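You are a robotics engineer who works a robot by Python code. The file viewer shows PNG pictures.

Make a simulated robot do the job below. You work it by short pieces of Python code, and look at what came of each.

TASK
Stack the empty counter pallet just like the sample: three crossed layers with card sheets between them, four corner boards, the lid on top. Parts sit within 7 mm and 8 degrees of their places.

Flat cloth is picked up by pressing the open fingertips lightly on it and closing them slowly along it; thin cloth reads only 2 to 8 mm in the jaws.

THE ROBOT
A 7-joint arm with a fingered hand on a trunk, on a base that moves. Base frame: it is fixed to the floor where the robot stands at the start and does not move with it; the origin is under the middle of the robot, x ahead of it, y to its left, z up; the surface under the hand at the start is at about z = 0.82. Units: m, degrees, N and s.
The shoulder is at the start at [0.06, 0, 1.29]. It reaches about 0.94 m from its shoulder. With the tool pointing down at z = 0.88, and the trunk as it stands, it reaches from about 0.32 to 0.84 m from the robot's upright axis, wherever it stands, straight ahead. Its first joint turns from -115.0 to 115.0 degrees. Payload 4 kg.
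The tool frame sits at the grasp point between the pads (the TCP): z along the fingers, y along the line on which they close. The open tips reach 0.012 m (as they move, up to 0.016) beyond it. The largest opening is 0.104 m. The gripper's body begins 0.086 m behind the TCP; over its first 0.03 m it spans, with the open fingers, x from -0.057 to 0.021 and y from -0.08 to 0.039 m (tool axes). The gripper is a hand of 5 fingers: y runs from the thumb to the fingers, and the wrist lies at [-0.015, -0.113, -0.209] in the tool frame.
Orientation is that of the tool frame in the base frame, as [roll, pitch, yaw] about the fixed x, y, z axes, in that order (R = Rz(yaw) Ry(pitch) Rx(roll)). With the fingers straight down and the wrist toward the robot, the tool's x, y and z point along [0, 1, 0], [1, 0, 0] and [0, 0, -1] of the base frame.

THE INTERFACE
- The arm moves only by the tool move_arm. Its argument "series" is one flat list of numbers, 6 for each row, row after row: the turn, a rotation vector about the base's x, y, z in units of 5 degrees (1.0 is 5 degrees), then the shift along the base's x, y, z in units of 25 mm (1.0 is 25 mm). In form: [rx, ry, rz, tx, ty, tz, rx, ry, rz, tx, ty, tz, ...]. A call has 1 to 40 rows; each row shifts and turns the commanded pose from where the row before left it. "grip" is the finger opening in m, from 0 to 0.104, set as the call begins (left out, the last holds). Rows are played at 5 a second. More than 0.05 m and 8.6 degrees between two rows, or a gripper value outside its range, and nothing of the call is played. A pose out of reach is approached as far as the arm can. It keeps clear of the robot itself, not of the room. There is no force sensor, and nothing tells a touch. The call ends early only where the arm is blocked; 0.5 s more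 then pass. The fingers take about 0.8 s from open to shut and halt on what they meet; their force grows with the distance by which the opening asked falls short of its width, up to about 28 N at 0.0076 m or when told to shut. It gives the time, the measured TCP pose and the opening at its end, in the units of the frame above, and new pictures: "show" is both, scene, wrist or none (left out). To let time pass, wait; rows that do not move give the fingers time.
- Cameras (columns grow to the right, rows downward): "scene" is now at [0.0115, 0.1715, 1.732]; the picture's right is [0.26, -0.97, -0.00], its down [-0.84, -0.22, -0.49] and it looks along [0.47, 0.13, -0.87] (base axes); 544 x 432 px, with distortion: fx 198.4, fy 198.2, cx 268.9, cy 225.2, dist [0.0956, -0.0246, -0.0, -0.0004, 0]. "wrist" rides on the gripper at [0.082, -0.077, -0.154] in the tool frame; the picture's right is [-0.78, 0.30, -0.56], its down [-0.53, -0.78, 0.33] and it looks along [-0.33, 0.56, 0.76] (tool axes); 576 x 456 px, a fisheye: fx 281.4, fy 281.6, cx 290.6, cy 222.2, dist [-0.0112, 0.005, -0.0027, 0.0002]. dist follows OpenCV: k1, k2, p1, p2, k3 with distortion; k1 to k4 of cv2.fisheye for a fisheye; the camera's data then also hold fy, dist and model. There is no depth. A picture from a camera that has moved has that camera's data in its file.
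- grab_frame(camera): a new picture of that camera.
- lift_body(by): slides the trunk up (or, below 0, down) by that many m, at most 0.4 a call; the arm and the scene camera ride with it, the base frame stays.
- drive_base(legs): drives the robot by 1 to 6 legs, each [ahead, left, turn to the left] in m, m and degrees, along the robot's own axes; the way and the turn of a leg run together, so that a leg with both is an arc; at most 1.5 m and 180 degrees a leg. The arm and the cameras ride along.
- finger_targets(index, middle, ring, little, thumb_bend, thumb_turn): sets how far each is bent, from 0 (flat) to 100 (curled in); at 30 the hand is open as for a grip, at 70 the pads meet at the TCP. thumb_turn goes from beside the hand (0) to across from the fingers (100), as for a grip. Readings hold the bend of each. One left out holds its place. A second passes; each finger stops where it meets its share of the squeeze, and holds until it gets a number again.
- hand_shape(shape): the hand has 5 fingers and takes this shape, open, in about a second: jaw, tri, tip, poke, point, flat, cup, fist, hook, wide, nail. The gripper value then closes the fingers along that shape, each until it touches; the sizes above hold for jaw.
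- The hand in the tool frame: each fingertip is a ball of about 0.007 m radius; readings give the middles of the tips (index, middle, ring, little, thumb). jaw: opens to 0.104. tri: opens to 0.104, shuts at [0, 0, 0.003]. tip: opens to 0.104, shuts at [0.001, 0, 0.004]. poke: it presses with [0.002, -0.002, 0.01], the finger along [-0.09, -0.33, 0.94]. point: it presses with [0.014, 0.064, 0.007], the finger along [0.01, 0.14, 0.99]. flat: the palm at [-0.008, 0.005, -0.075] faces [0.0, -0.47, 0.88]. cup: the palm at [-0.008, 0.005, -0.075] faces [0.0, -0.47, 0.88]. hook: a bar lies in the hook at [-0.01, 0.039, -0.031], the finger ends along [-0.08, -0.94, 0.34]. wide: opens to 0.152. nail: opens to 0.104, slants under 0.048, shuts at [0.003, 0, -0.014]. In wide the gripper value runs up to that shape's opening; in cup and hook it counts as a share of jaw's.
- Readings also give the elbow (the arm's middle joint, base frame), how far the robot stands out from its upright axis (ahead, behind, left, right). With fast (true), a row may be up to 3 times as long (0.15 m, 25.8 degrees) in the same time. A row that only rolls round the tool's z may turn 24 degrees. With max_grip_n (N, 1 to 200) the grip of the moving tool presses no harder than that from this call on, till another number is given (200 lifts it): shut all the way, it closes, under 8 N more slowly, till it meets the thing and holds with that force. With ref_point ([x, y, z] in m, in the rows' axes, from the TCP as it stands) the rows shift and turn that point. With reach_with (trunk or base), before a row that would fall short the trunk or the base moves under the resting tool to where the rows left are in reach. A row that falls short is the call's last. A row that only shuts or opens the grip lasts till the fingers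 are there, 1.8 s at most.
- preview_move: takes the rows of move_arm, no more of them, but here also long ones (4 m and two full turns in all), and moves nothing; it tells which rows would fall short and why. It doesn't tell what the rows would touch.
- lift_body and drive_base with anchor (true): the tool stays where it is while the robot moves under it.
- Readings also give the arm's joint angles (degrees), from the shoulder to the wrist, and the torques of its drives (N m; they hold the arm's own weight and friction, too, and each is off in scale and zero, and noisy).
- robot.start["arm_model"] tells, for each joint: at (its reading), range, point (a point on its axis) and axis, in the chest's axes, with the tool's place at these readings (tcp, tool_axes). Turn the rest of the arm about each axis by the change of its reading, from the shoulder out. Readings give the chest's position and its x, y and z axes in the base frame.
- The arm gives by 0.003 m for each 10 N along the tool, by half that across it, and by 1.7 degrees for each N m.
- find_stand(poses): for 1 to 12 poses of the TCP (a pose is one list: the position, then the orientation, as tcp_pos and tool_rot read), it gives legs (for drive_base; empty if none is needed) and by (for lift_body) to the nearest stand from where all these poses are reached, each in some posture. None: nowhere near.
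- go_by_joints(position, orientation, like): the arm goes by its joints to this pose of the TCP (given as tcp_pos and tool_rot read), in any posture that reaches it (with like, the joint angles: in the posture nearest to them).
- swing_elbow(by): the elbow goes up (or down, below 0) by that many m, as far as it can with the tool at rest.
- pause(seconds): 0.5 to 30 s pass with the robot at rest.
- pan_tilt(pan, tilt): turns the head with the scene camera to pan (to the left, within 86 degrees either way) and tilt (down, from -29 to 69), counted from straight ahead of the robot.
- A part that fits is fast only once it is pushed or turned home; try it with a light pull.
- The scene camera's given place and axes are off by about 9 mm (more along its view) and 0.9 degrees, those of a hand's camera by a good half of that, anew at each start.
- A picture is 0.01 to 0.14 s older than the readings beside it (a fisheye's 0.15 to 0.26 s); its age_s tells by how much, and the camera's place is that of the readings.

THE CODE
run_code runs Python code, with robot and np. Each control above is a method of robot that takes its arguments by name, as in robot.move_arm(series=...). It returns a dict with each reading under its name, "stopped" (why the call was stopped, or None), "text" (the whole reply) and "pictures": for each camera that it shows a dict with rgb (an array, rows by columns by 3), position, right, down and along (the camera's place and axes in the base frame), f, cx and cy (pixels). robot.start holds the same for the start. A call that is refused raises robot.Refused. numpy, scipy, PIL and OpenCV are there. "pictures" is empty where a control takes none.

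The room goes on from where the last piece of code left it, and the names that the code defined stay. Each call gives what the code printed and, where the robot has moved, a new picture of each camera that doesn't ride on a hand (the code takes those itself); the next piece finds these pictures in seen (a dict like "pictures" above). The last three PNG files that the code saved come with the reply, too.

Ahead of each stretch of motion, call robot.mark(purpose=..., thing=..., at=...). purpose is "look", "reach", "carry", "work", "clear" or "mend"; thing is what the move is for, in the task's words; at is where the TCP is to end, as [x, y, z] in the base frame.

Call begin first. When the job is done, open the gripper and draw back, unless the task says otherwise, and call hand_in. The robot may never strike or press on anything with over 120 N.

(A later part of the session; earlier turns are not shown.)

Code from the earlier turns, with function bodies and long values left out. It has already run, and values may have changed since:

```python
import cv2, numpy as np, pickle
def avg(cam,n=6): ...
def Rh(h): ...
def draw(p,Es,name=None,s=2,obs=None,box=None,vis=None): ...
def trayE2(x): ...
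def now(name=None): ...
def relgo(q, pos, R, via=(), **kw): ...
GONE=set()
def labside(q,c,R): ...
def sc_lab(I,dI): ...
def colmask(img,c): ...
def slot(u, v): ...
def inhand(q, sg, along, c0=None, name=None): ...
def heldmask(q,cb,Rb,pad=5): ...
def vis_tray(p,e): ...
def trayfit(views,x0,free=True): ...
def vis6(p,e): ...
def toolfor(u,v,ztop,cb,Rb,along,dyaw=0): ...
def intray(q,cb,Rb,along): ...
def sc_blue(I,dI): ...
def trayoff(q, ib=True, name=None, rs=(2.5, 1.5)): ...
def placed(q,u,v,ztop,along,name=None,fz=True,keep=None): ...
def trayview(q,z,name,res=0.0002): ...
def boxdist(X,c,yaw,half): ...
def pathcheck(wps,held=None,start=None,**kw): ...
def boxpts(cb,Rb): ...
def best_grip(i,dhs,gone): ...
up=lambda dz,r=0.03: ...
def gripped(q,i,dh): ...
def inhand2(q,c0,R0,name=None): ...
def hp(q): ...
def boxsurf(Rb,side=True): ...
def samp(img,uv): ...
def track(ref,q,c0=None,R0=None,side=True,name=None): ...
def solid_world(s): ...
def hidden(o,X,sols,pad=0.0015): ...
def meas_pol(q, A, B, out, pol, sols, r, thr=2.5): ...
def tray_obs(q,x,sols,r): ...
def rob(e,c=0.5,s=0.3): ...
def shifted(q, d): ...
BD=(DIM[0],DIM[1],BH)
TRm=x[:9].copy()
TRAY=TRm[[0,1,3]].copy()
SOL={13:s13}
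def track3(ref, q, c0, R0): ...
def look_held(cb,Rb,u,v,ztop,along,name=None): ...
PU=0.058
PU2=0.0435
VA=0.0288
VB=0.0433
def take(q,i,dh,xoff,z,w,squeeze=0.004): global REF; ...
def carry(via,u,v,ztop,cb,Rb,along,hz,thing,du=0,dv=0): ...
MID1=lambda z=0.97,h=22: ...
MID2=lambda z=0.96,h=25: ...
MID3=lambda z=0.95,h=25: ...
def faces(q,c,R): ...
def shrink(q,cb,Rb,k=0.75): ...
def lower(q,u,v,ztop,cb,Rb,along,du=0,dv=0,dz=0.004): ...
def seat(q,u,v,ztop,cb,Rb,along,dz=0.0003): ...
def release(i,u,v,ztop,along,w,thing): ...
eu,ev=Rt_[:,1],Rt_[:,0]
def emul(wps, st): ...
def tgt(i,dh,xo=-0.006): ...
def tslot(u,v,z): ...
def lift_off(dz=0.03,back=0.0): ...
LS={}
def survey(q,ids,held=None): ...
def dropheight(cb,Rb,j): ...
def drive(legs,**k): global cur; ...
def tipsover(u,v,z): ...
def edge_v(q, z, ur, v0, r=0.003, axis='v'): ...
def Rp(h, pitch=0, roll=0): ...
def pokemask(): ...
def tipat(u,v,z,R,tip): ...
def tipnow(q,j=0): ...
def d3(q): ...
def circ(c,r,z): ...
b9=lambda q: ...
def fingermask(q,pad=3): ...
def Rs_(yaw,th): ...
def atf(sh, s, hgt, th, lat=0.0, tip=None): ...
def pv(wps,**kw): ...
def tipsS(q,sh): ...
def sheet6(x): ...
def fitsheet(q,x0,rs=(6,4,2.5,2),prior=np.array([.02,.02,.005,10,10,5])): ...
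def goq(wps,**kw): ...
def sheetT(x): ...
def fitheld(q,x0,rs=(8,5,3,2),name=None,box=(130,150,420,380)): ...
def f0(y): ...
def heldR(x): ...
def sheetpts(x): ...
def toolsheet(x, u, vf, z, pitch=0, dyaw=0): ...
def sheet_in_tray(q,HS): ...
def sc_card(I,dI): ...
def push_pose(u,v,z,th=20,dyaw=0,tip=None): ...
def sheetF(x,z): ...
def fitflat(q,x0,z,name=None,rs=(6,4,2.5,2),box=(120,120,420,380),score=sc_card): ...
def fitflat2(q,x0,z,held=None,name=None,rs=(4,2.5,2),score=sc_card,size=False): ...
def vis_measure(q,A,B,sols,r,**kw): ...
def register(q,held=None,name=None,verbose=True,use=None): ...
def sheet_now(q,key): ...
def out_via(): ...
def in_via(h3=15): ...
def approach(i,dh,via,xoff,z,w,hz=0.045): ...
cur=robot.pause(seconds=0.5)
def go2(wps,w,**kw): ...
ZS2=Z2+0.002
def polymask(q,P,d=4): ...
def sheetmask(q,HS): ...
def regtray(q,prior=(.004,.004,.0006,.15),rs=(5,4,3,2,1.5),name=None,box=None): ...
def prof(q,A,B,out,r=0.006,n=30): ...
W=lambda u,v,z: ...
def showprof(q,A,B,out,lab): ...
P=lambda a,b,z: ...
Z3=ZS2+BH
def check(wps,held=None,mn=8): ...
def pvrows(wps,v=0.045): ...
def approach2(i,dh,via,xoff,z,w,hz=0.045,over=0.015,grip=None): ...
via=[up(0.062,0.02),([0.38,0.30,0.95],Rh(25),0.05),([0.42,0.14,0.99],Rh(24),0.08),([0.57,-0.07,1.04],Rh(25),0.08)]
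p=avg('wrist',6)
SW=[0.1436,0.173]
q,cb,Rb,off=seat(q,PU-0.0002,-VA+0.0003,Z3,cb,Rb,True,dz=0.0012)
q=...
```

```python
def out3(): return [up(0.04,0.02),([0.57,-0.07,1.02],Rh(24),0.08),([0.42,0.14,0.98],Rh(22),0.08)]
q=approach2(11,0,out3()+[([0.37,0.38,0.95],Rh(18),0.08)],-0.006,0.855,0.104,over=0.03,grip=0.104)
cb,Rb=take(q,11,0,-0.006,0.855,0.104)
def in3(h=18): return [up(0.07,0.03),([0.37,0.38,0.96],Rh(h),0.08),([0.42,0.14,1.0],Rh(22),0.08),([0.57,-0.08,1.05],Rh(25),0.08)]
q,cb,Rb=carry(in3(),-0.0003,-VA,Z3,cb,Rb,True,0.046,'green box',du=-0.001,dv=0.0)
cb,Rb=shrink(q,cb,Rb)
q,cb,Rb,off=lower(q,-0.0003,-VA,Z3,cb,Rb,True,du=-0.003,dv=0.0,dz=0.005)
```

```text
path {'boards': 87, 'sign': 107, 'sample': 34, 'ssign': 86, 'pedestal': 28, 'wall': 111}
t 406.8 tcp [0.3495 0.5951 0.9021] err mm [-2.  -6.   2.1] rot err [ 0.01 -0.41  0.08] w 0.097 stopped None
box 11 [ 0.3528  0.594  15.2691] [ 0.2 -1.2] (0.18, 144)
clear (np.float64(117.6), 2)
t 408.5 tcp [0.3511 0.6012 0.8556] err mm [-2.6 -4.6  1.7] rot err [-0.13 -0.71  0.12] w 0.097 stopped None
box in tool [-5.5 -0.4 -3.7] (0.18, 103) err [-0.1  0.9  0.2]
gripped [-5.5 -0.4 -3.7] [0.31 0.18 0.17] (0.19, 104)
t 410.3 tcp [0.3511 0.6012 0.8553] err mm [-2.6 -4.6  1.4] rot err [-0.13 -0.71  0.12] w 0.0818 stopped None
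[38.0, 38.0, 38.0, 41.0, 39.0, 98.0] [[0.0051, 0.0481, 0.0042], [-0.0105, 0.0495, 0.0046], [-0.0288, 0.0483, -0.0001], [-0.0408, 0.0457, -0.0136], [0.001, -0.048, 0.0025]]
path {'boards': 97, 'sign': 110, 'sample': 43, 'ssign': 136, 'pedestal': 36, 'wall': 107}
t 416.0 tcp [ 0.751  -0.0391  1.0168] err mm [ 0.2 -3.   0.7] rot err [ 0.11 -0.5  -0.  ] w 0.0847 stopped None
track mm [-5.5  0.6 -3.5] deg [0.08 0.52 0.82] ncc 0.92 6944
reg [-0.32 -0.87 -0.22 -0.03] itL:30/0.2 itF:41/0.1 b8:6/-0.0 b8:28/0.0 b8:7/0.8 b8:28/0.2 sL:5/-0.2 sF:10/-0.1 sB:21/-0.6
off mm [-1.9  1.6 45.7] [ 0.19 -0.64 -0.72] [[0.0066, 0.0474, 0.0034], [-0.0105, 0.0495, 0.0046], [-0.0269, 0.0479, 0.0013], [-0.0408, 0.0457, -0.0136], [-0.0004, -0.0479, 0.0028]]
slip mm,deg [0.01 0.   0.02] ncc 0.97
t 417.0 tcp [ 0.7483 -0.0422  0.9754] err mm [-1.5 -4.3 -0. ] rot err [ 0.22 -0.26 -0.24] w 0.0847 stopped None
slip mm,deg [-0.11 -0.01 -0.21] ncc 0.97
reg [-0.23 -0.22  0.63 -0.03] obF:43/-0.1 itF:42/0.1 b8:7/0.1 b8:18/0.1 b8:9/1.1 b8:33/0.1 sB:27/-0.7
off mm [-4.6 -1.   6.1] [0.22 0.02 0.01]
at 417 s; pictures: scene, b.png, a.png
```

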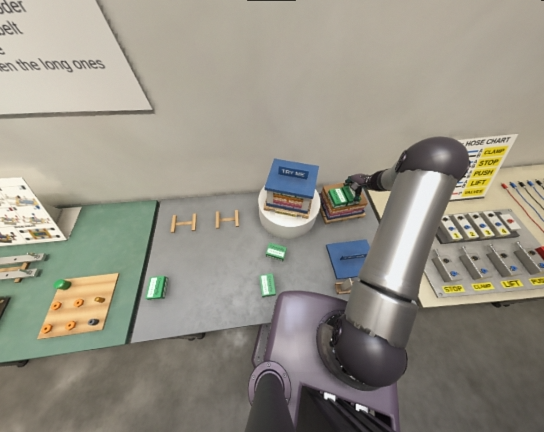

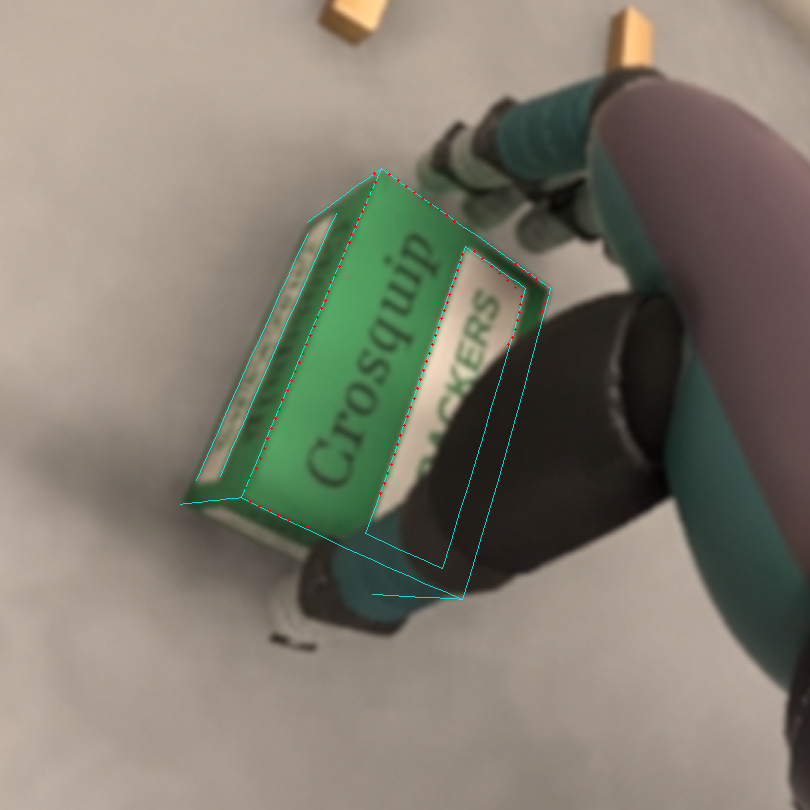

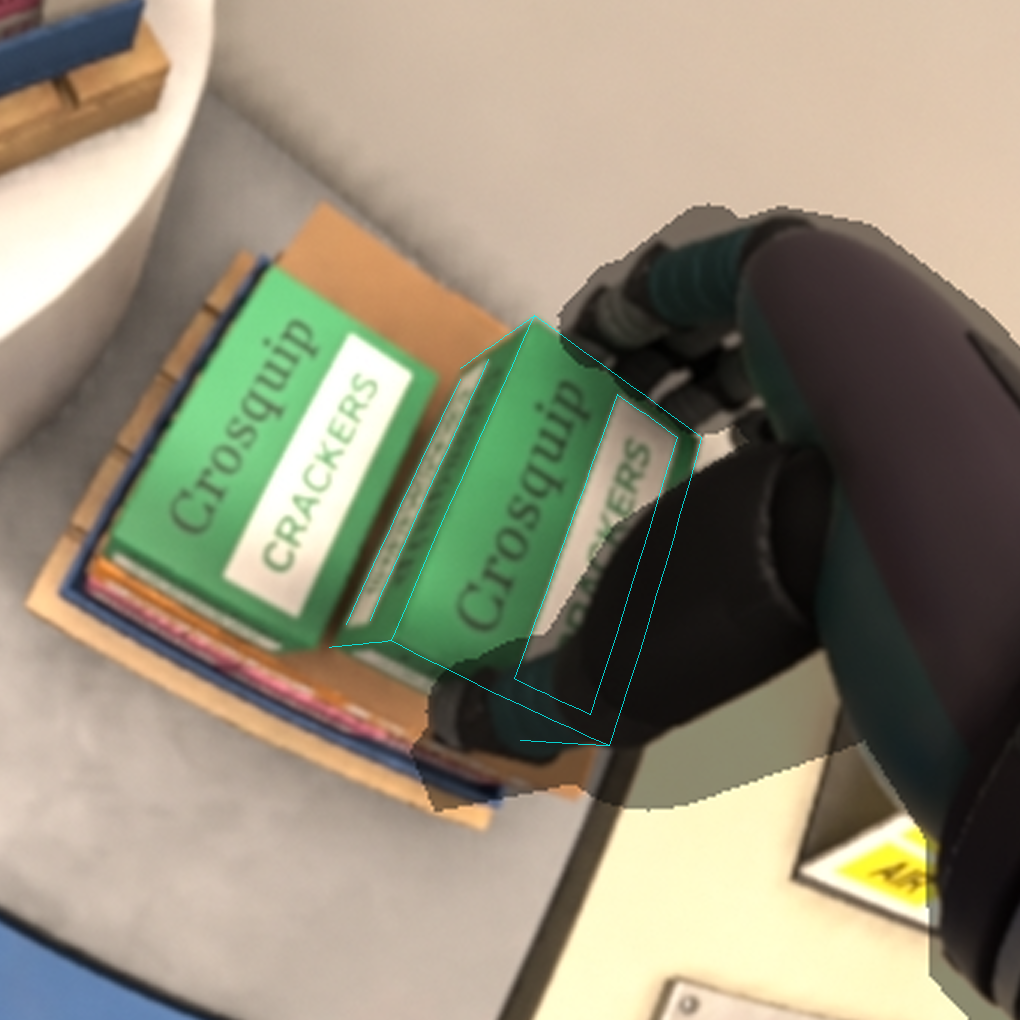

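```python
q,cb,Rb,off=seat(q,-0.0002,-VA-0.0003,Z3,cb,Rb,True,dz=0.0015)
if abs(off[:2]).max()<0.0018 and off[2]<0.003:
    q=release(11,0,-VA,Z3,True,0.100,'green box');LS[11]=labside(q,*solid_world(SOL[11])[:2]);survey(q,[8])
```

```text
t 418.2 tcp [ 0.748  -0.0377  0.9719] err mm [-0.3 -4.3  1.1] rot err [-0.12 -0.42 -0.23] w 0.0847 stopped None
slip mm,deg [-0.03  0.01 -0.  ] ncc 0.97
reg [ 0.34 -0.47 -0.27  0.04] obF:44/0.0 itL:41/-0.2 itF:43/0.2 b8:7/-0.3 b8:7/1.3 b8:34/-0.6 sB:25/-0.4
off mm [0.5 0.7 0.6] [-0.3   0.08  0.05]
t 423.4 tcp [ 0.7479 -0.0376  0.9719] err mm [-0.4 -4.2  1.1] rot err [-0.12 -0.42 -0.23] w 0.0956 stopped None
[32.0, 32.0, 32.0, 32.0, 34.0, 98.0] [[0.006, 0.0575, 0.0025], [-0.0112, 0.0572, 0.004], [-0.0277, 0.0571, -0.0001], [-0.0429, 0.0562, -0.0178], [0.0001, -0.058, 0.0019]]
reg [ 0.01 -0.43 -0.1   0.12] obF:40/0.0 itL:45/-0.8 itF:38/0.2 b8:7/-0.3 b8:33/0.3 b8:9/1.3 b8:34/-0.3 sF:9/-0.3 sB:24/-0.2
placed: du 0.5 dv -0.3 dz -0.0 dyaw -0.23 (0.36, 103)
8 placed: du 0.2 dv 0.6 dz -0.0 dyaw 0.18 (0.14, 83)
    -> [ 57.9 -27.2] 0.18
at 423 s; pictures: scene, a.png
```

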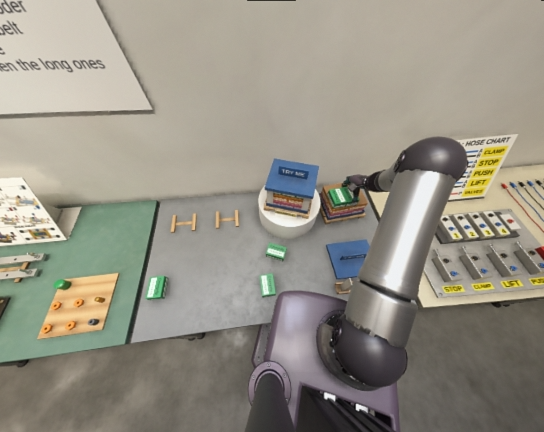

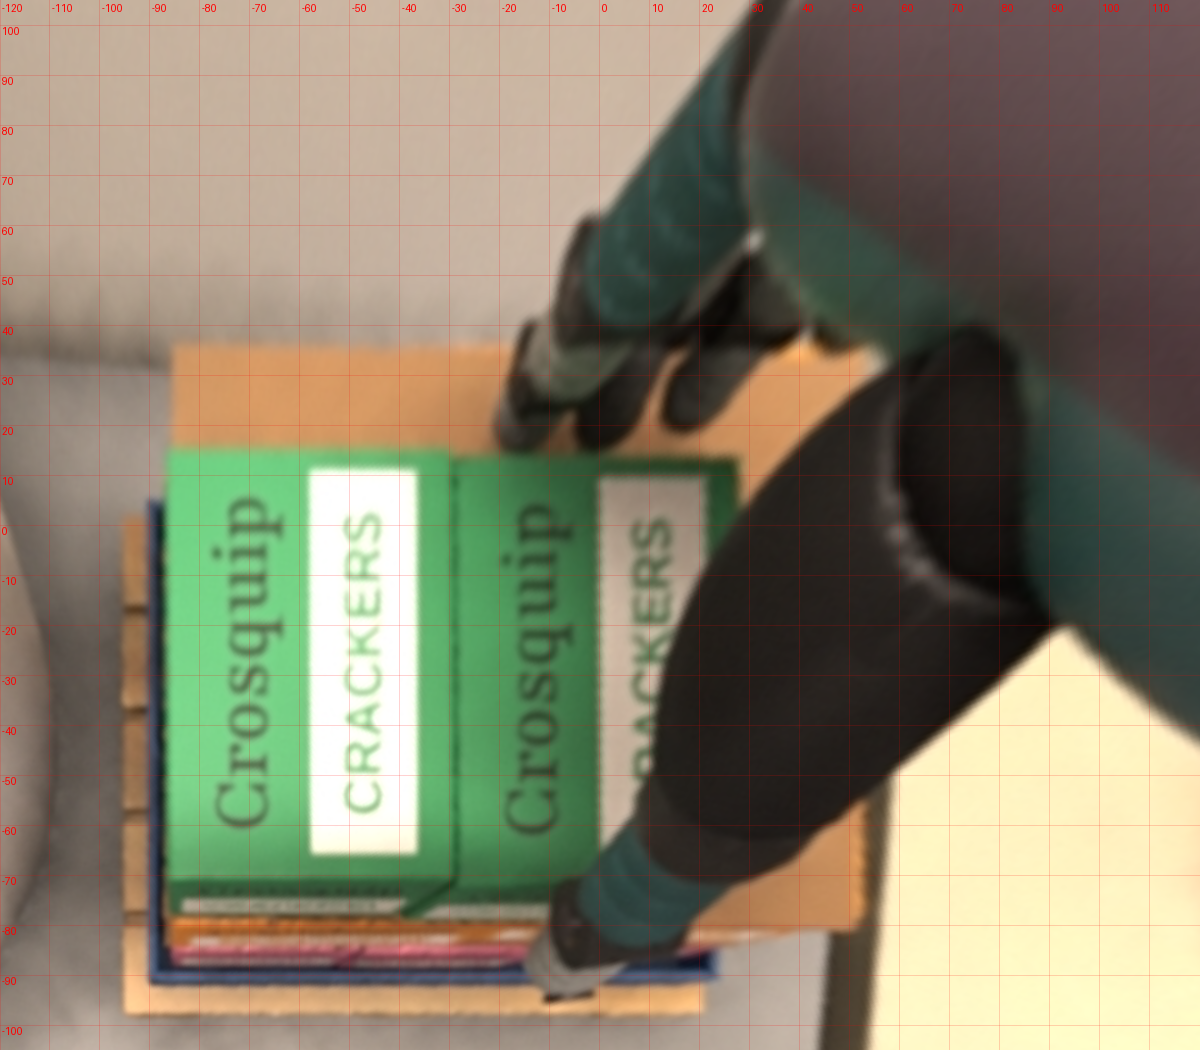

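```python
SOL[8]=(0.0578,-0.0276,Z3,0.1,BD)
q=approach2(2,0,out3()+[([0.35,0.40,0.95],Rh(19),0.1)],-0.006,0.855,0.104,over=0.03,grip=0.104)
cb,Rb=take(q,2,0,-0.006,0.855,0.104)
UT=-0.0577
q,cb,Rb=carry(in3(),UT,-VA,Z3,cb,Rb,True,0.046,'green box',du=-0.001,dv=0.0)
cb,Rb=shrink(q,cb,Rb)
q,cb,Rb,off=lower(q,UT,-VA,Z3,cb,Rb,True,du=-0.003,dv=0.0,dz=0.005)
```

```text
path {'boards': 87, 'sign': 107, 'sample': 40, 'ssign': 132, 'pedestal': 33, 'wall': 108}
t 429.5 tcp [0.1462 0.6879 0.8998] err mm [-1.2 -2.9 -0.2] rot err [-0.31 -0.64 -0.05] w 0.1039 stopped None
box 2 [ 0.1471  0.6855 19.453 ] [-1.8  0.6] (0.17, 153)
clear (np.float64(408.1), 6)
t 431.6 tcp [0.1464 0.6906 0.8554] err mm [-1.5 -3.8 -0. ] rot err [-0.2  -0.41  0.04] w 0.1039 stopped None
box in tool [-5.3 -2.2 -4.3] (0.2, 140) err [ 1.2 -1.6 -0.4]
gripped [-5.3 -2.2 -4.3] [-0.17 -0.13  0.05] (0.2, 141)
t 433.1 tcp [0.1466 0.6904 0.8553] err mm [-1.3 -4.  -0.1] rot err [-0.2  -0.41  0.04] w 0.0854 stopped None
[38.0, 38.0, 38.0, 41.0, 37.0, 98.0] [[0.0056, 0.0498, 0.004], [-0.0115, 0.0496, 0.0042], [-0.0279, 0.0476, 0.0014], [-0.0429, 0.0471, -0.0132], [0.0005, -0.0465, 0.0034]]
path {'boards': 97, 'sign': 111, 'sample': 43, 'ssign': 139, 'pedestal': 36, 'wall': 101}
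t 439.4 tcp [ 0.7765 -0.0923  1.0152] err mm [-1.4 -5.4 -0.3] rot err [ 0.18 -0.44 -0.48] w 0.0854 stopped None
track mm [-4.2  1.3 -5. ] deg [0.38 1.04 1.05] ncc 0.90 6701
reg [ 0.36 -0.6   0.12  0.02] itF:54/0.2 b8:6/0.2 b8:29/0.5 b8:7/0.4 b8:29/-0.2 b11:6/0.2 b11:28/-0.1 b11:7/0.5 b11:29/0.6 sL:5/-0.8 sB:39/0.7
off mm [-2.1  2.  45.7] [ 1.14  0.09 -1.44] [[0.006, 0.048, 0.0057], [-0.0113, 0.0474, 0.0036], [-0.027, 0.0481, 0.0004], [-0.0435, 0.0464, -0.0137], [0.0006, -0.0461, 0.0047]]
slip mm,deg [-0.01  0.02  0.06] ncc 0.97
t 441.6 tcp [ 0.7748 -0.0935  0.9749] err mm [-1.6 -4.7  0.1] rot err [ 0.1  -0.61 -0.08] w 0.0854 stopped None
slip mm,deg [-0.59  0.03 -0.89] ncc 0.96
reg [-0.32  0.03 -0.99  0.03] obF:60/0.0 itF:62/0.2 b8:7/0.1 b8:34/0.2 b8:10/0.4 b8:34/-0.3 b11:7/0.1 b11:17/-0.3 b11:10/0.8 b11:34/0.4 sB:47/-0.0
off mm [-4.3  0.2  4.8] [-0.13 -0.03  1.25]
at 442 s; pictures: scene, b.png, a.png
```

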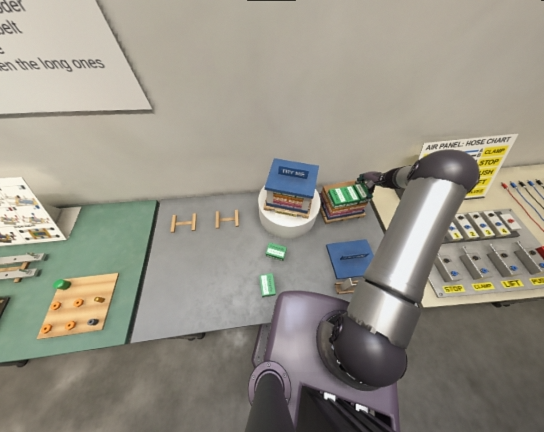

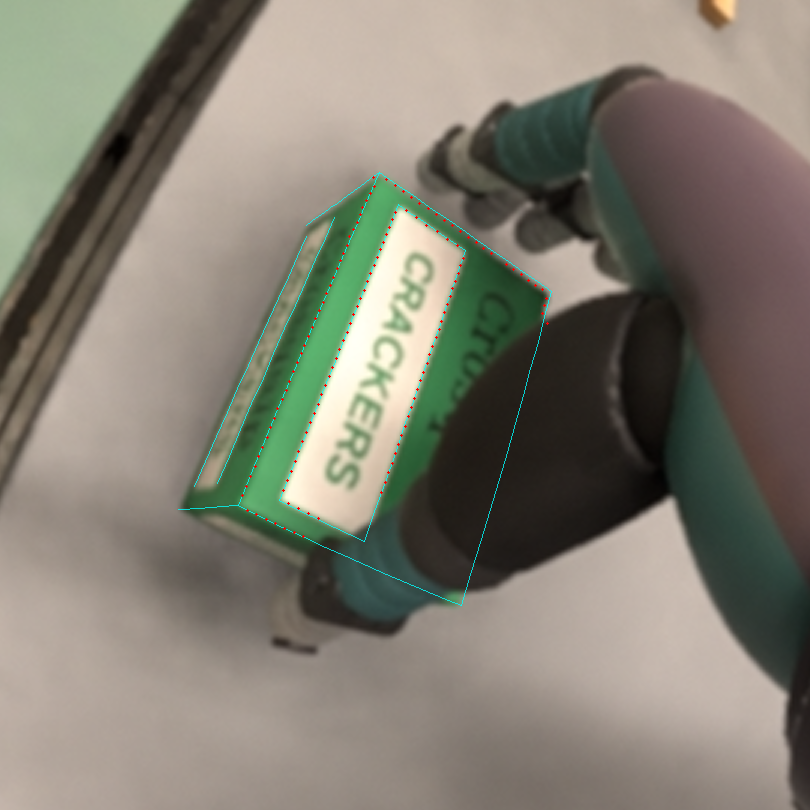

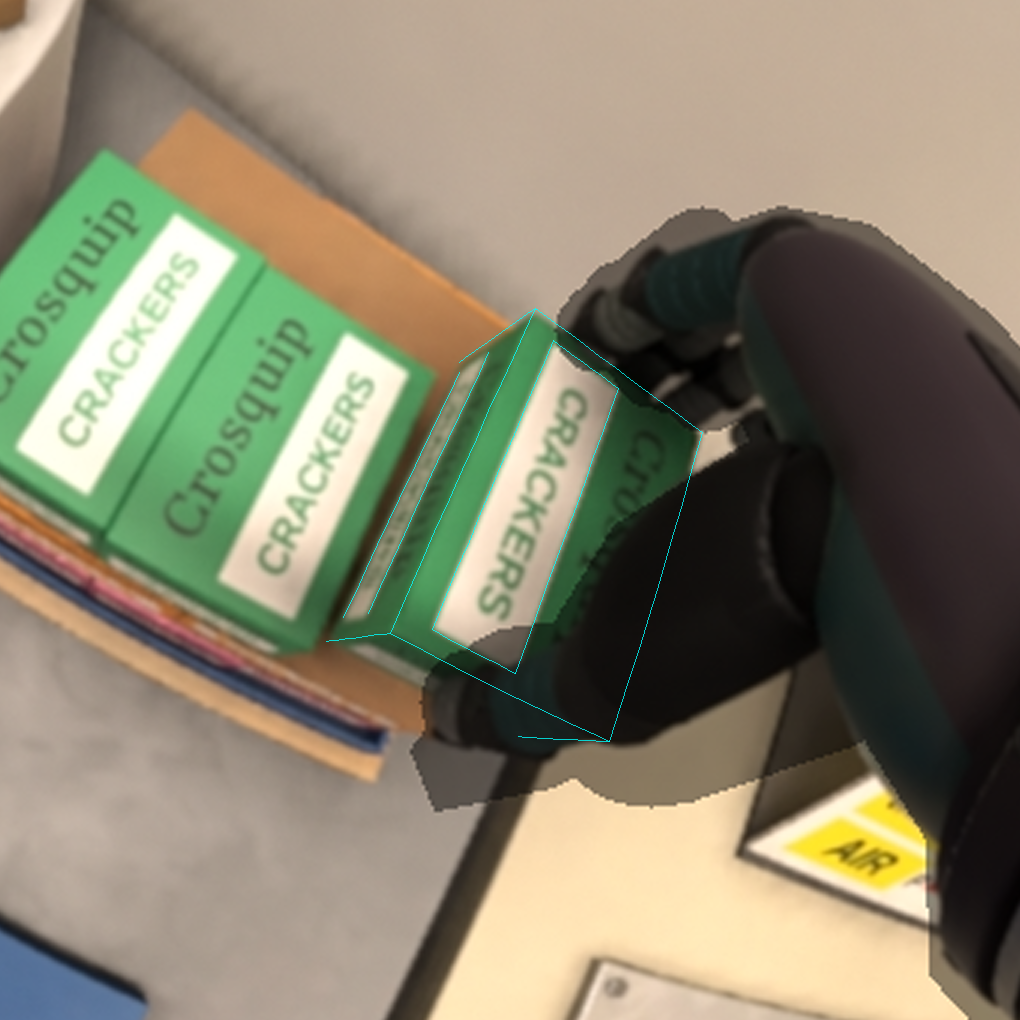

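```python
q,cb,Rb,off=seat(q,UT,-VA-0.0002,Z3,cb,Rb,True,dz=0.0015)
if abs(off[:2]).max()<0.0018 and off[2]<0.003:
    q=release(2,-PU,-VA,Z3,True,0.100,'green box');LS[2]=labside(q,*solid_world(SOL[2])[:2])
```

```text
t 443.0 tcp [ 0.7733 -0.089   0.9703] err mm [-0.9 -4.  -1.2] rot err [-0.05 -0.38  0.16] w 0.0853 stopped None
slip mm,deg [ 0.31 -0.07  0.5 ] ncc 0.98
reg [-1.09  0.07 -0.41  0.05] obF:60/0.1 itF:61/0.2 b8:8/-0.0 b8:35/0.2 b8:10/1.1 b8:35/-0.2 b11:7/0.2 b11:8/1.2 b11:34/0.4 sB:46/-0.4
off mm [0.  1.4 1.6] [-0.02  0.21 -0.18]
t 444.4 tcp [ 0.7733 -0.0885  0.9703] err mm [-0.9 -3.5 -1.2] rot err [-0.05 -0.38  0.16] w 0.0978 stopped None
[31.0, 32.0, 32.0, 32.0, 32.0, 98.0] [[0.0062, 0.0575, 0.0023], [-0.0111, 0.0573, 0.0043], [-0.0268, 0.0571, 0.0001], [-0.0437, 0.0563, -0.0184], [-0.0001, -0.0572, 0.0014]]
reg [-1.26  0.05 -0.41  0.04] obF:60/0.1 itF:61/0.2 b8:8/-0.0 b8:35/0.2 b8:10/1.1 b8:35/-0.2 b11:7/0.3 b11:33/0.0 b11:10/1.1 b11:34/0.3 sF:8/-0.1 sB:45/-0.4
placed: du 0.9 dv 0.7 dz -0.0 dyaw 0.01 (0.55, 132)
at 444 s; pictures: scene, a.png
```

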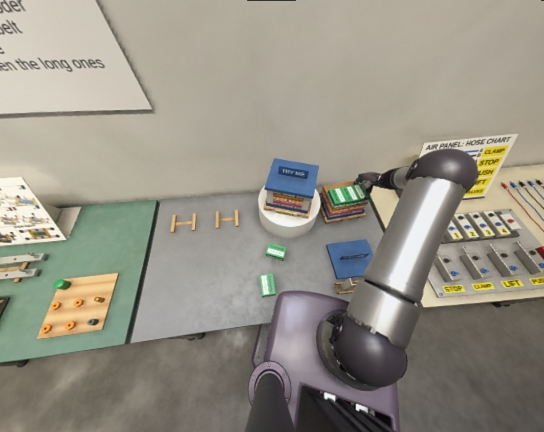

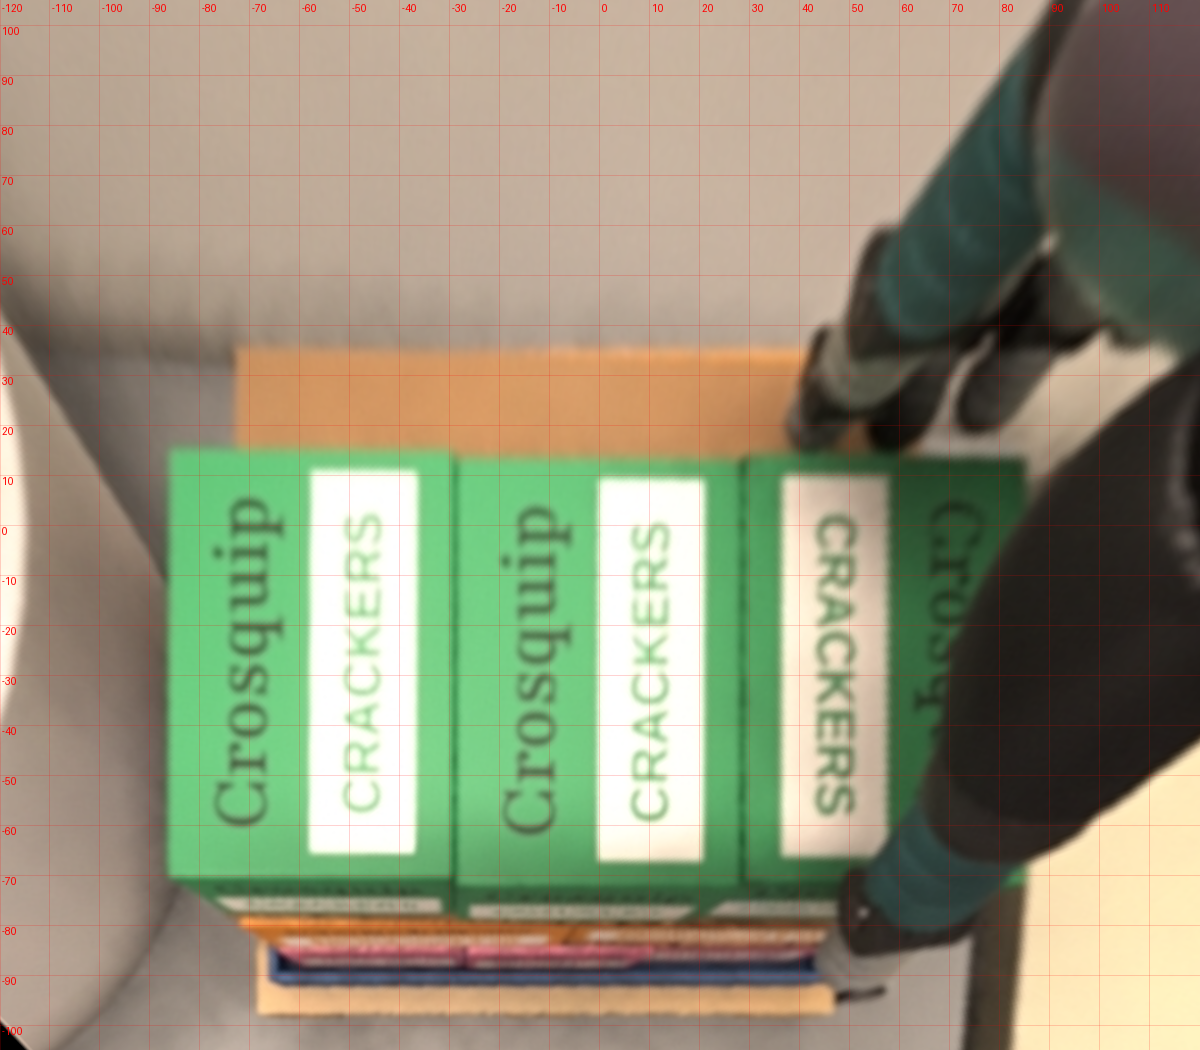

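```python
print(best_grip(12,(90,),GONE),best_grip(6,(90,-90),GONE))
via=[up(0.04,0.02),([0.57,-0.07,1.02],Rh(15),0.08),([0.43,0.12,0.97],Rh(2),0.06)]
q=approach2(12,90,via,-0.004,0.8574,0.074,over=0.025)
cb,Rb=take(q,12,90,-0.004,0.8574,0.074,0.005)
UT,VT=PU2,0.0440
via=[up(0.07,0.03),([0.43,0.12,1.0],Rh(8),0.06),([0.57,-0.08,1.05],Rh(22),0.08)]
q,cb,Rb=carry(via,UT,VT,Z3,cb,Rb,False,0.047,'green box',du=0.001,dv=0.004)
cb,Rb=shrink(q,cb,Rb);dh_=dropheight(cb,Rb,4);print('drop',dh_)
q,cb,Rb,off=lower(q,UT,VT,Z3,cb,Rb,False,du=0,dv=0.004,dz=dh_+0.004)
trayview(q,Z3,'b.png');print(cur['fingertips'])
```

```text
[(-2, 0.082, [52.4, 50.2, 48.6, 47.7]), (-2, 0.074, [56.0, 54.0, 52.5, 51.6]), (-2, 0.07, [57.9, 55.9, 54.4, 53.6])] [(113, 0.082, [110.3, 104.6, 99.0, 94.4]), (113, 0.074, [111.6, 106.0, 100.5, 95.9]), (113, 0.07, [112.3, 106.8, 101.3, 96.8]), (-67, 0.082, [86.8, 92.2, 97.6, 102.2]), (-67, 0.074, [88.5, 93.9, 99.3, 103.8]), (-67, 0.07, [89.3, 94.8, 100.2, 104.7])]
path {'boards': 75, 'sign': 104, 'sample': 45, 'ssign': 141, 'pedestal': 11, 'wall': 104}
t 448.6 tcp [0.4267 0.2322 0.9031] err mm [-2.4 -5.7  0.7] rot err [-0.31 -0.39  0.19] w 0.0988 stopped None
box 12 [  0.429    0.2323 -92.3761] [ 0.5 -1.6] (0.2, 130)
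clear (np.float64(53.3), 6)
t 449.9 tcp [0.4306 0.2371 0.8567] err mm [-1.4 -4.9 -0. ] rot err [-0.13 -0.56 -0.05] w 0.0767 stopped None
box in tool [-3.7 -1.8 -2.4] (0.28, 117) err [ 1.5  0.3 -0.9]
gripped [-3.7 -1.8 -2.4] [ 0.13 -0.11 -0.3 ] (0.27, 117)
t 451.4 tcp [0.4305 0.237  0.8566] err mm [-1.5 -5.  -0.1] rot err [-0.13 -0.56 -0.05] w 0.0524 stopped None
[50.0, 50.0, 50.0, 55.0, 50.0, 100.0] [[0.006, 0.0322, 0.0031], [-0.0111, 0.0344, 0.0039], [-0.0266, 0.0343, -0.0005], [-0.0417, 0.0288, -0.0123], [-0.0002, -0.035, 0.0028]]
path {'boards': 90, 'sign': 106, 'sample': 45, 'ssign': 65, 'pedestal': 9, 'wall': 33}
t 455.5 tcp [0.8007 0.0343 1.0205] err mm [-0.7 -3.7  2.1] rot err [-0.16 -0.38 -0.43] w 0.0532 stopped None
track mm [-3.4 -0.6 -1.9] deg [0.11 0.04 0.33] ncc 0.96 5636
reg [-0.08 -1.47  2.87  0.22] obL:41/-0.4 itL:42/-0.6 b8:6/0.0 b8:12/1.5 b8:7/0.3 b8:17/-1.3 b11:25/0.5 b11:5/-0.0 b11:22/-0.6 b2:3/0.1 b2:25/0.4 b2:4/0.2 b2:23/0.0 sL:6/0.3
off mm [ 0.4  4.4 50.5] [-0.33  0.15 -0.83] [[0.0066, 0.0325, 0.0055], [-0.0111, 0.0344, 0.0039], [-0.0266, 0.0343, -0.0005], [-0.0417, 0.0288, -0.0123], [-0.0004, -0.036, 0.003]]
slip mm,deg [0.03 0.01 0.  ] ncc 0.96
drop 0.01193310473803752
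t 456.7 tcp [0.8016 0.0339 0.9874] err mm [ 0.4 -3.5  3.6] rot err [ 0.31 -0.18 -0.26] w 0.0532 stopped None
slip mm,deg [-0.01 -0.07 -0.02] ncc 0.96
reg [-0.41  0.31  0.06  0.06] obL:46/0.1 itL:47/-0.2 b8:8/0.4 b8:9/-1.5 b11:29/0.2 b11:6/-0.3 b11:30/-0.3 b2:4/0.1 b2:28/-0.1 b2:3/0.6 b2:26/0.4 sL:6/-0.3
off mm [-0.7  5.6 14.8] [ 0.15 -0.48  0.03]
[[0.0066, 0.0325, 0.0055], [-0.0111, 0.0344, 0.0039], [-0.0266, 0.0343, -0.0005], [-0.0417, 0.0288, -0.0123], [-0.0004, -0.036, 0.003]]
at 457 s; pictures: scene, a.png, b.png
```

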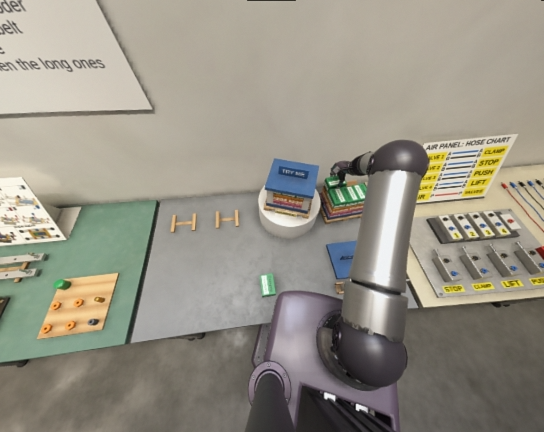

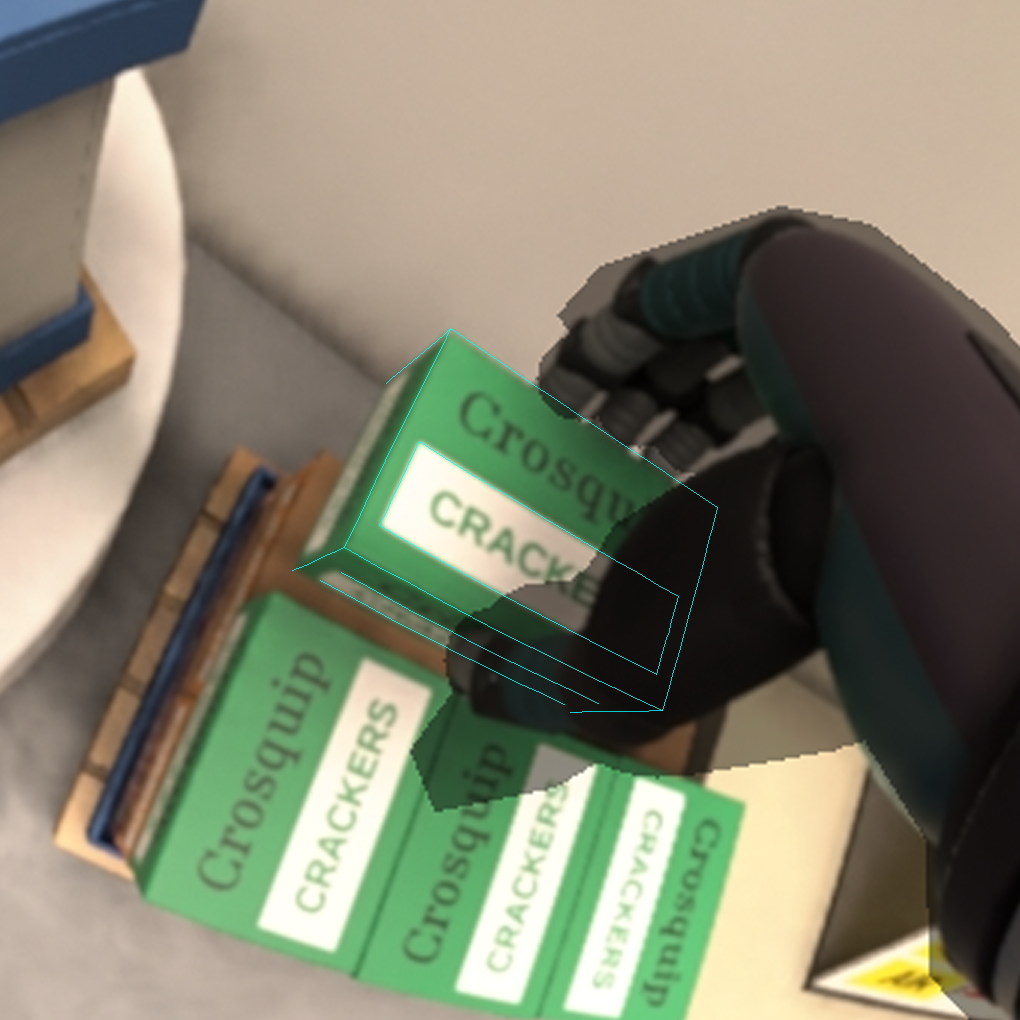

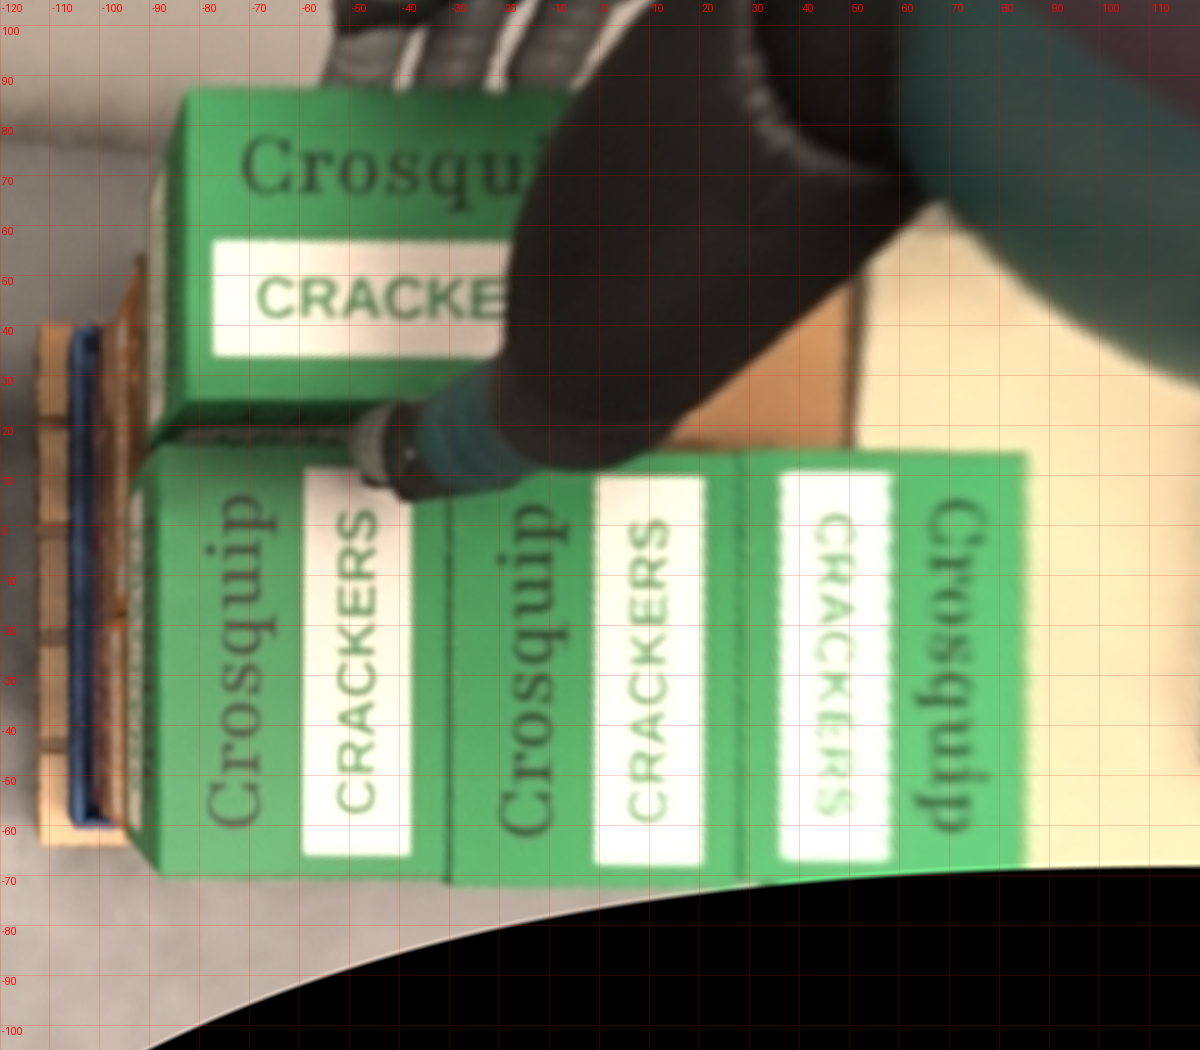

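```python
pos,R=toolfor(UT,VT,Z3,cb,Rb,False)
relgo(q,pos+[0,0,0.014],R,via=[(pos+ev*0.002+[0,0,0.015],R,0.0005)],v=0.002,v0=0.002,v1=0.002,hold=2)
q,cb,Rb,off=look_held(cb,Rb,UT,VT,Z3,False);print(cur['fingertips'])
if abs(off[:2]).max()<0.0016:
    q=release(12,PU2,VB,Z3,False,0.066,'green box');LS[12]=labside(q,*solid_world(SOL[12])[:2])
else: trayview(q,Z3,'a.png')
```

```text
t 457.7 tcp [0.7964 0.032  0.9861] err mm [ 0.6 -3.6  3.1] rot err [ 0.14 -0.1  -0.12] w 0.0535 stopped None
slip mm,deg [0.31 0.52 0.67] ncc 0.95
reg [-0.41  0.65  1.04 -0.03] obL:46/-0.0 itL:47/-0.2 b8:8/-0.1 b11:28/0.3 b11:6/0.0 b11:28/-0.6 b2:4/0.4 b2:28/0.3 b2:4/0.3 b2:26/0.2 sL:7/-0.0
off mm [-0.5  1.7 14.4] [ 0.08  0.12 -0.7 ]
[[0.0053, 0.0341, 0.0051], [-0.0111, 0.0344, 0.0039], [-0.0266, 0.0343, -0.0005], [-0.0417, 0.0288, -0.0123], [0.0016, -0.0347, 0.0027]]
at 458 s; pictures: scene, a.png
```

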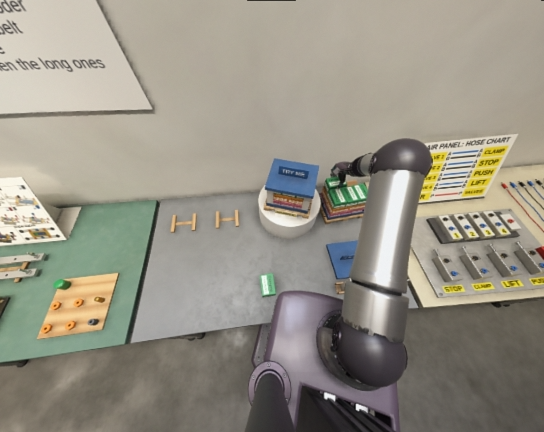

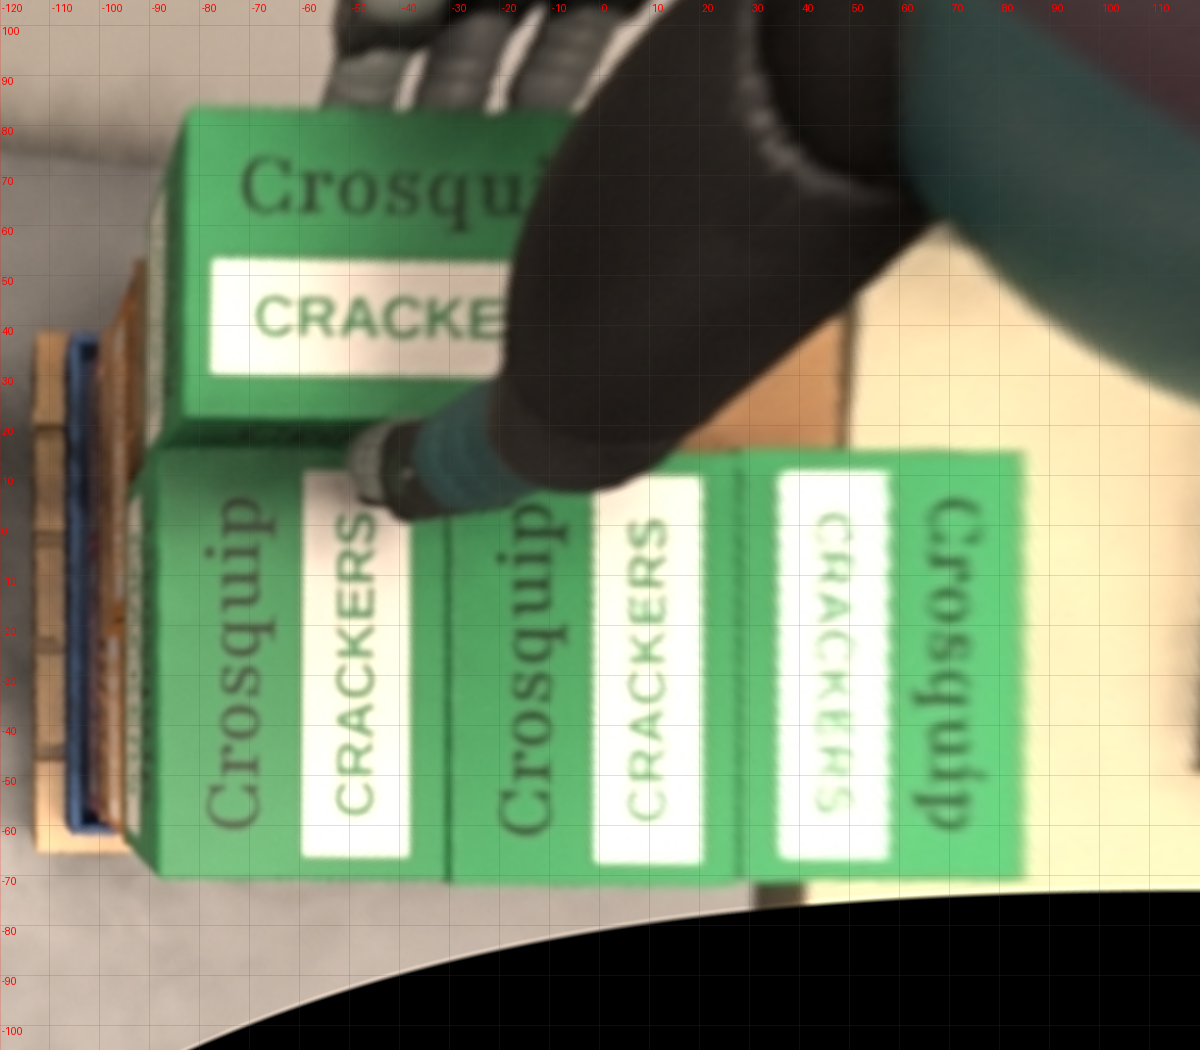

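```python
pos,R=toolfor(UT,VT-0.0003,Z3,cb,Rb,False)
relgo(q,pos+[0,0,0.0142],R,v=0.002,v0=0.002,v1=0.002,hold=1)
q=release(12,PU2,VB,Z3,False,0.066,'green box');LS[12]=labside(q,*solid_world(SOL[12])[:2]);survey(q,[8,11,2])
```

```text
t 458.7 tcp [0.7952 0.0317 0.9861] err mm [ 1.4 -3.5  3.3] rot err [-0.05 -0.22 -0.42] w 0.0533 stopped None
t 460.2 tcp [0.7943 0.0295 0.9857] err mm [ 0.5 -5.7  2.9] rot err [-0.27 -0.22 -0.02] w 0.0667 stopped None
[45.0, 44.0, 44.0, 44.0, 43.0, 99.0] [[0.0061, 0.0392, 0.0042], [-0.0112, 0.0403, 0.0038], [-0.0269, 0.0412, 0.0014], [-0.0427, 0.0414, -0.0123], [-0.0004, -0.044, 0.0024]]
reg [ 0.92  2.08  1.08 -0.17] obL:46/0.0 itL:47/-0.2 b8:3/0.4 b8:8/-0.5 b11:25/0.3 b11:5/0.5 b11:25/-0.4 b2:26/-0.1 b2:4/-0.2 b2:26/0.3 sL:14/0.2
placed: du 1.3 dv 0.1 dz 0.0 dyaw -4.08 (0.73, 70)
8 placed: du 1.5 dv -0.3 dz 0.0 dyaw -0.31 (0.08, 66)
    -> [ 59.3 -27.9] -0.31
11 placed: du 0.3 dv 0.4 dz 0.0 dyaw -0.10 (0.02, 55)
    -> [  0.9 -28.7] -0.1
2 placed: du -0.2 dv 0.3 dz 0.0 dyaw -0.14 (0.04, 57)
    -> [-57.3 -27.8] -0.14
at 460 s; pictures: scene, a.png
```

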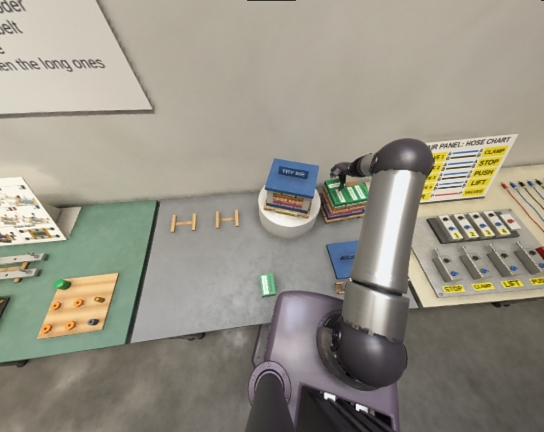

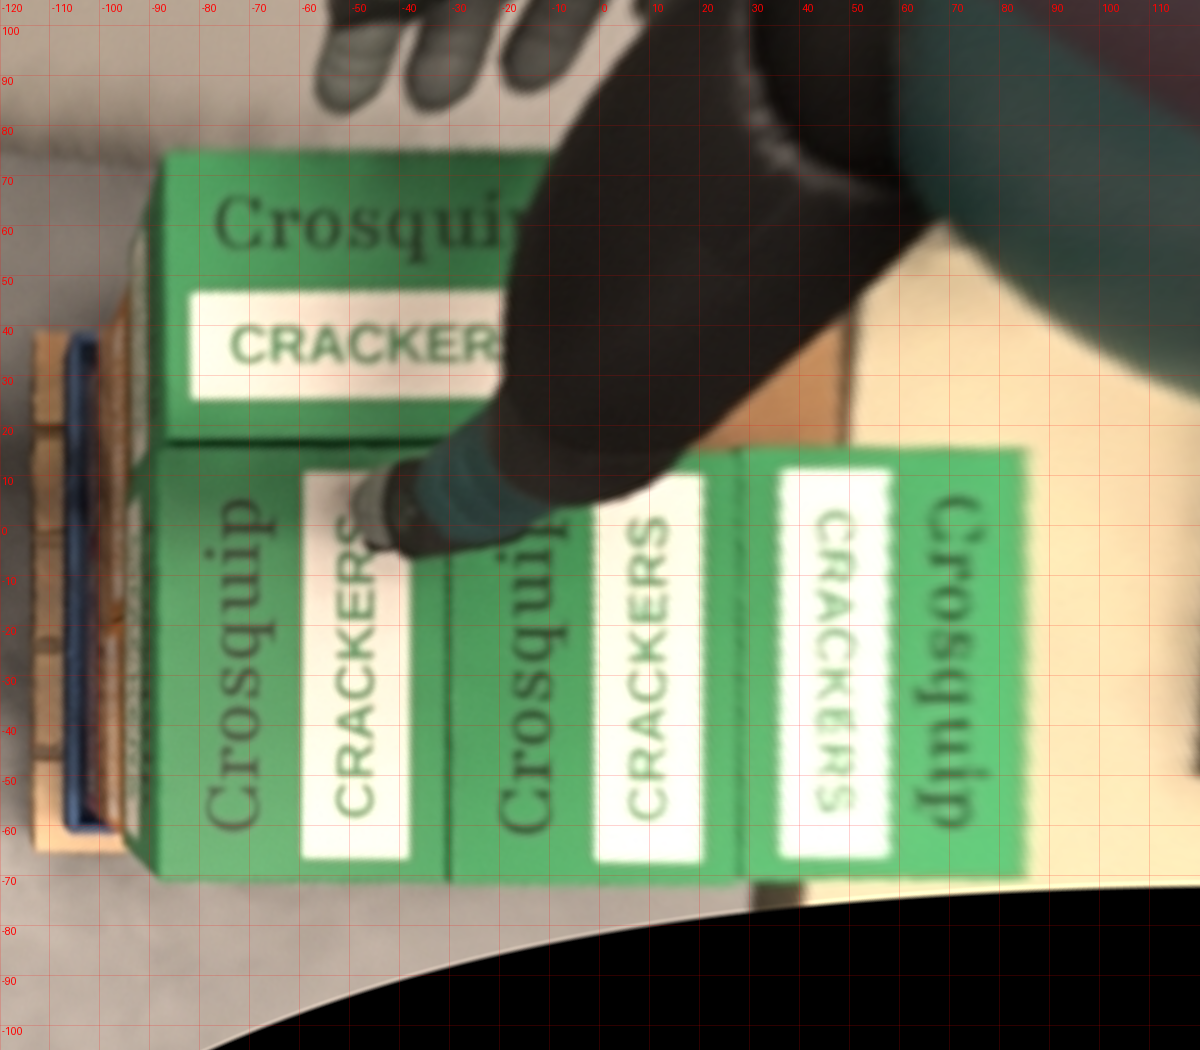

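```python
qm=dict(q);qm['mask']=fingermask(q);a=placed(qm,0.0437,0.046,Z3,False);SOL[12]=(a[0],a[1],Z3,90+a[3],BD);LS[12]=labside(q,*solid_world(SOL[12])[:2])
TFm=(np.array(cur['fingertips'][0])+cur['fingertips'][1])/2;R=Rp(TRAY[2],11)
robot.mark(purpose='work',thing='green box',at=[float(a) for a in tipat(0.0445,0.0797,Z3-0.004,R,TFm)])
print(pathcheck([(tipat(0.0445,0.086,Z3-0.004,R,TFm),R)]),'thumb z',(tipat(0.0445,0.086,Z3-0.004,R,TFm)+R@cur['fingertips'][4])[2]-Z3)
relgo(q,tipat(0.0445,0.0798,Z3-0.004,R,TFm),R,via=[(tipat(0.0445,0.087,Z3-0.004,R,TFm),R,0.001)],v=0.03,v0=0.02,v1=0.002,acc=0.0015,hold=2)
q=register(now(),use=[8,11,2]);print(tipnow(q,0),tipnow(q,1));SOL[12]=(a[0],0.0445,Z3,90+a[3],BD);survey(q,[12,8]);trayview(q,Z3,'a.png');
```

```text
placed: du -0.1 dv 0.6 dz 0.0 dyaw 0.39 (0.17, 117)
{'boards': 356, 'sign': 274, 'sample': 23, 'ssign': 64, 'pedestal': 65, 'wall': 20} thumb z 0.013550856856301863
t 463.7 tcp [0.791  0.031  0.9777] err mm [ 0.1 -3.  -0.2] rot err [-0.15 -0.56 -0.01] w 0.0649 stopped None
reg [-0.14  1.44  0.56 -0.05] obL:46/0.0 itL:47/-0.2 b8:3/-0.0 b8:16/0.1 b8:8/-0.1 b8:34/-0.0 b11:23/-0.1 b11:5/-0.1 b11:22/-0.2 b2:25/0.3 b2:4/-0.0 b2:26/0.1
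[ 54.1  81.4 966.7] [ 38.5  80.3 966.9]
12 placed: du 0.1 dv 0.6 dz 0.0 dyaw 0.02 (0.04, 48)
    -> [43.6 45.1] 90.02
8 placed: du 0.1 dv -0.0 dz 0.0 dyaw -0.14 (0.08, 61)
    -> [ 59.4 -27.9] -0.14
at 464 s; pictures: scene, a.png
```

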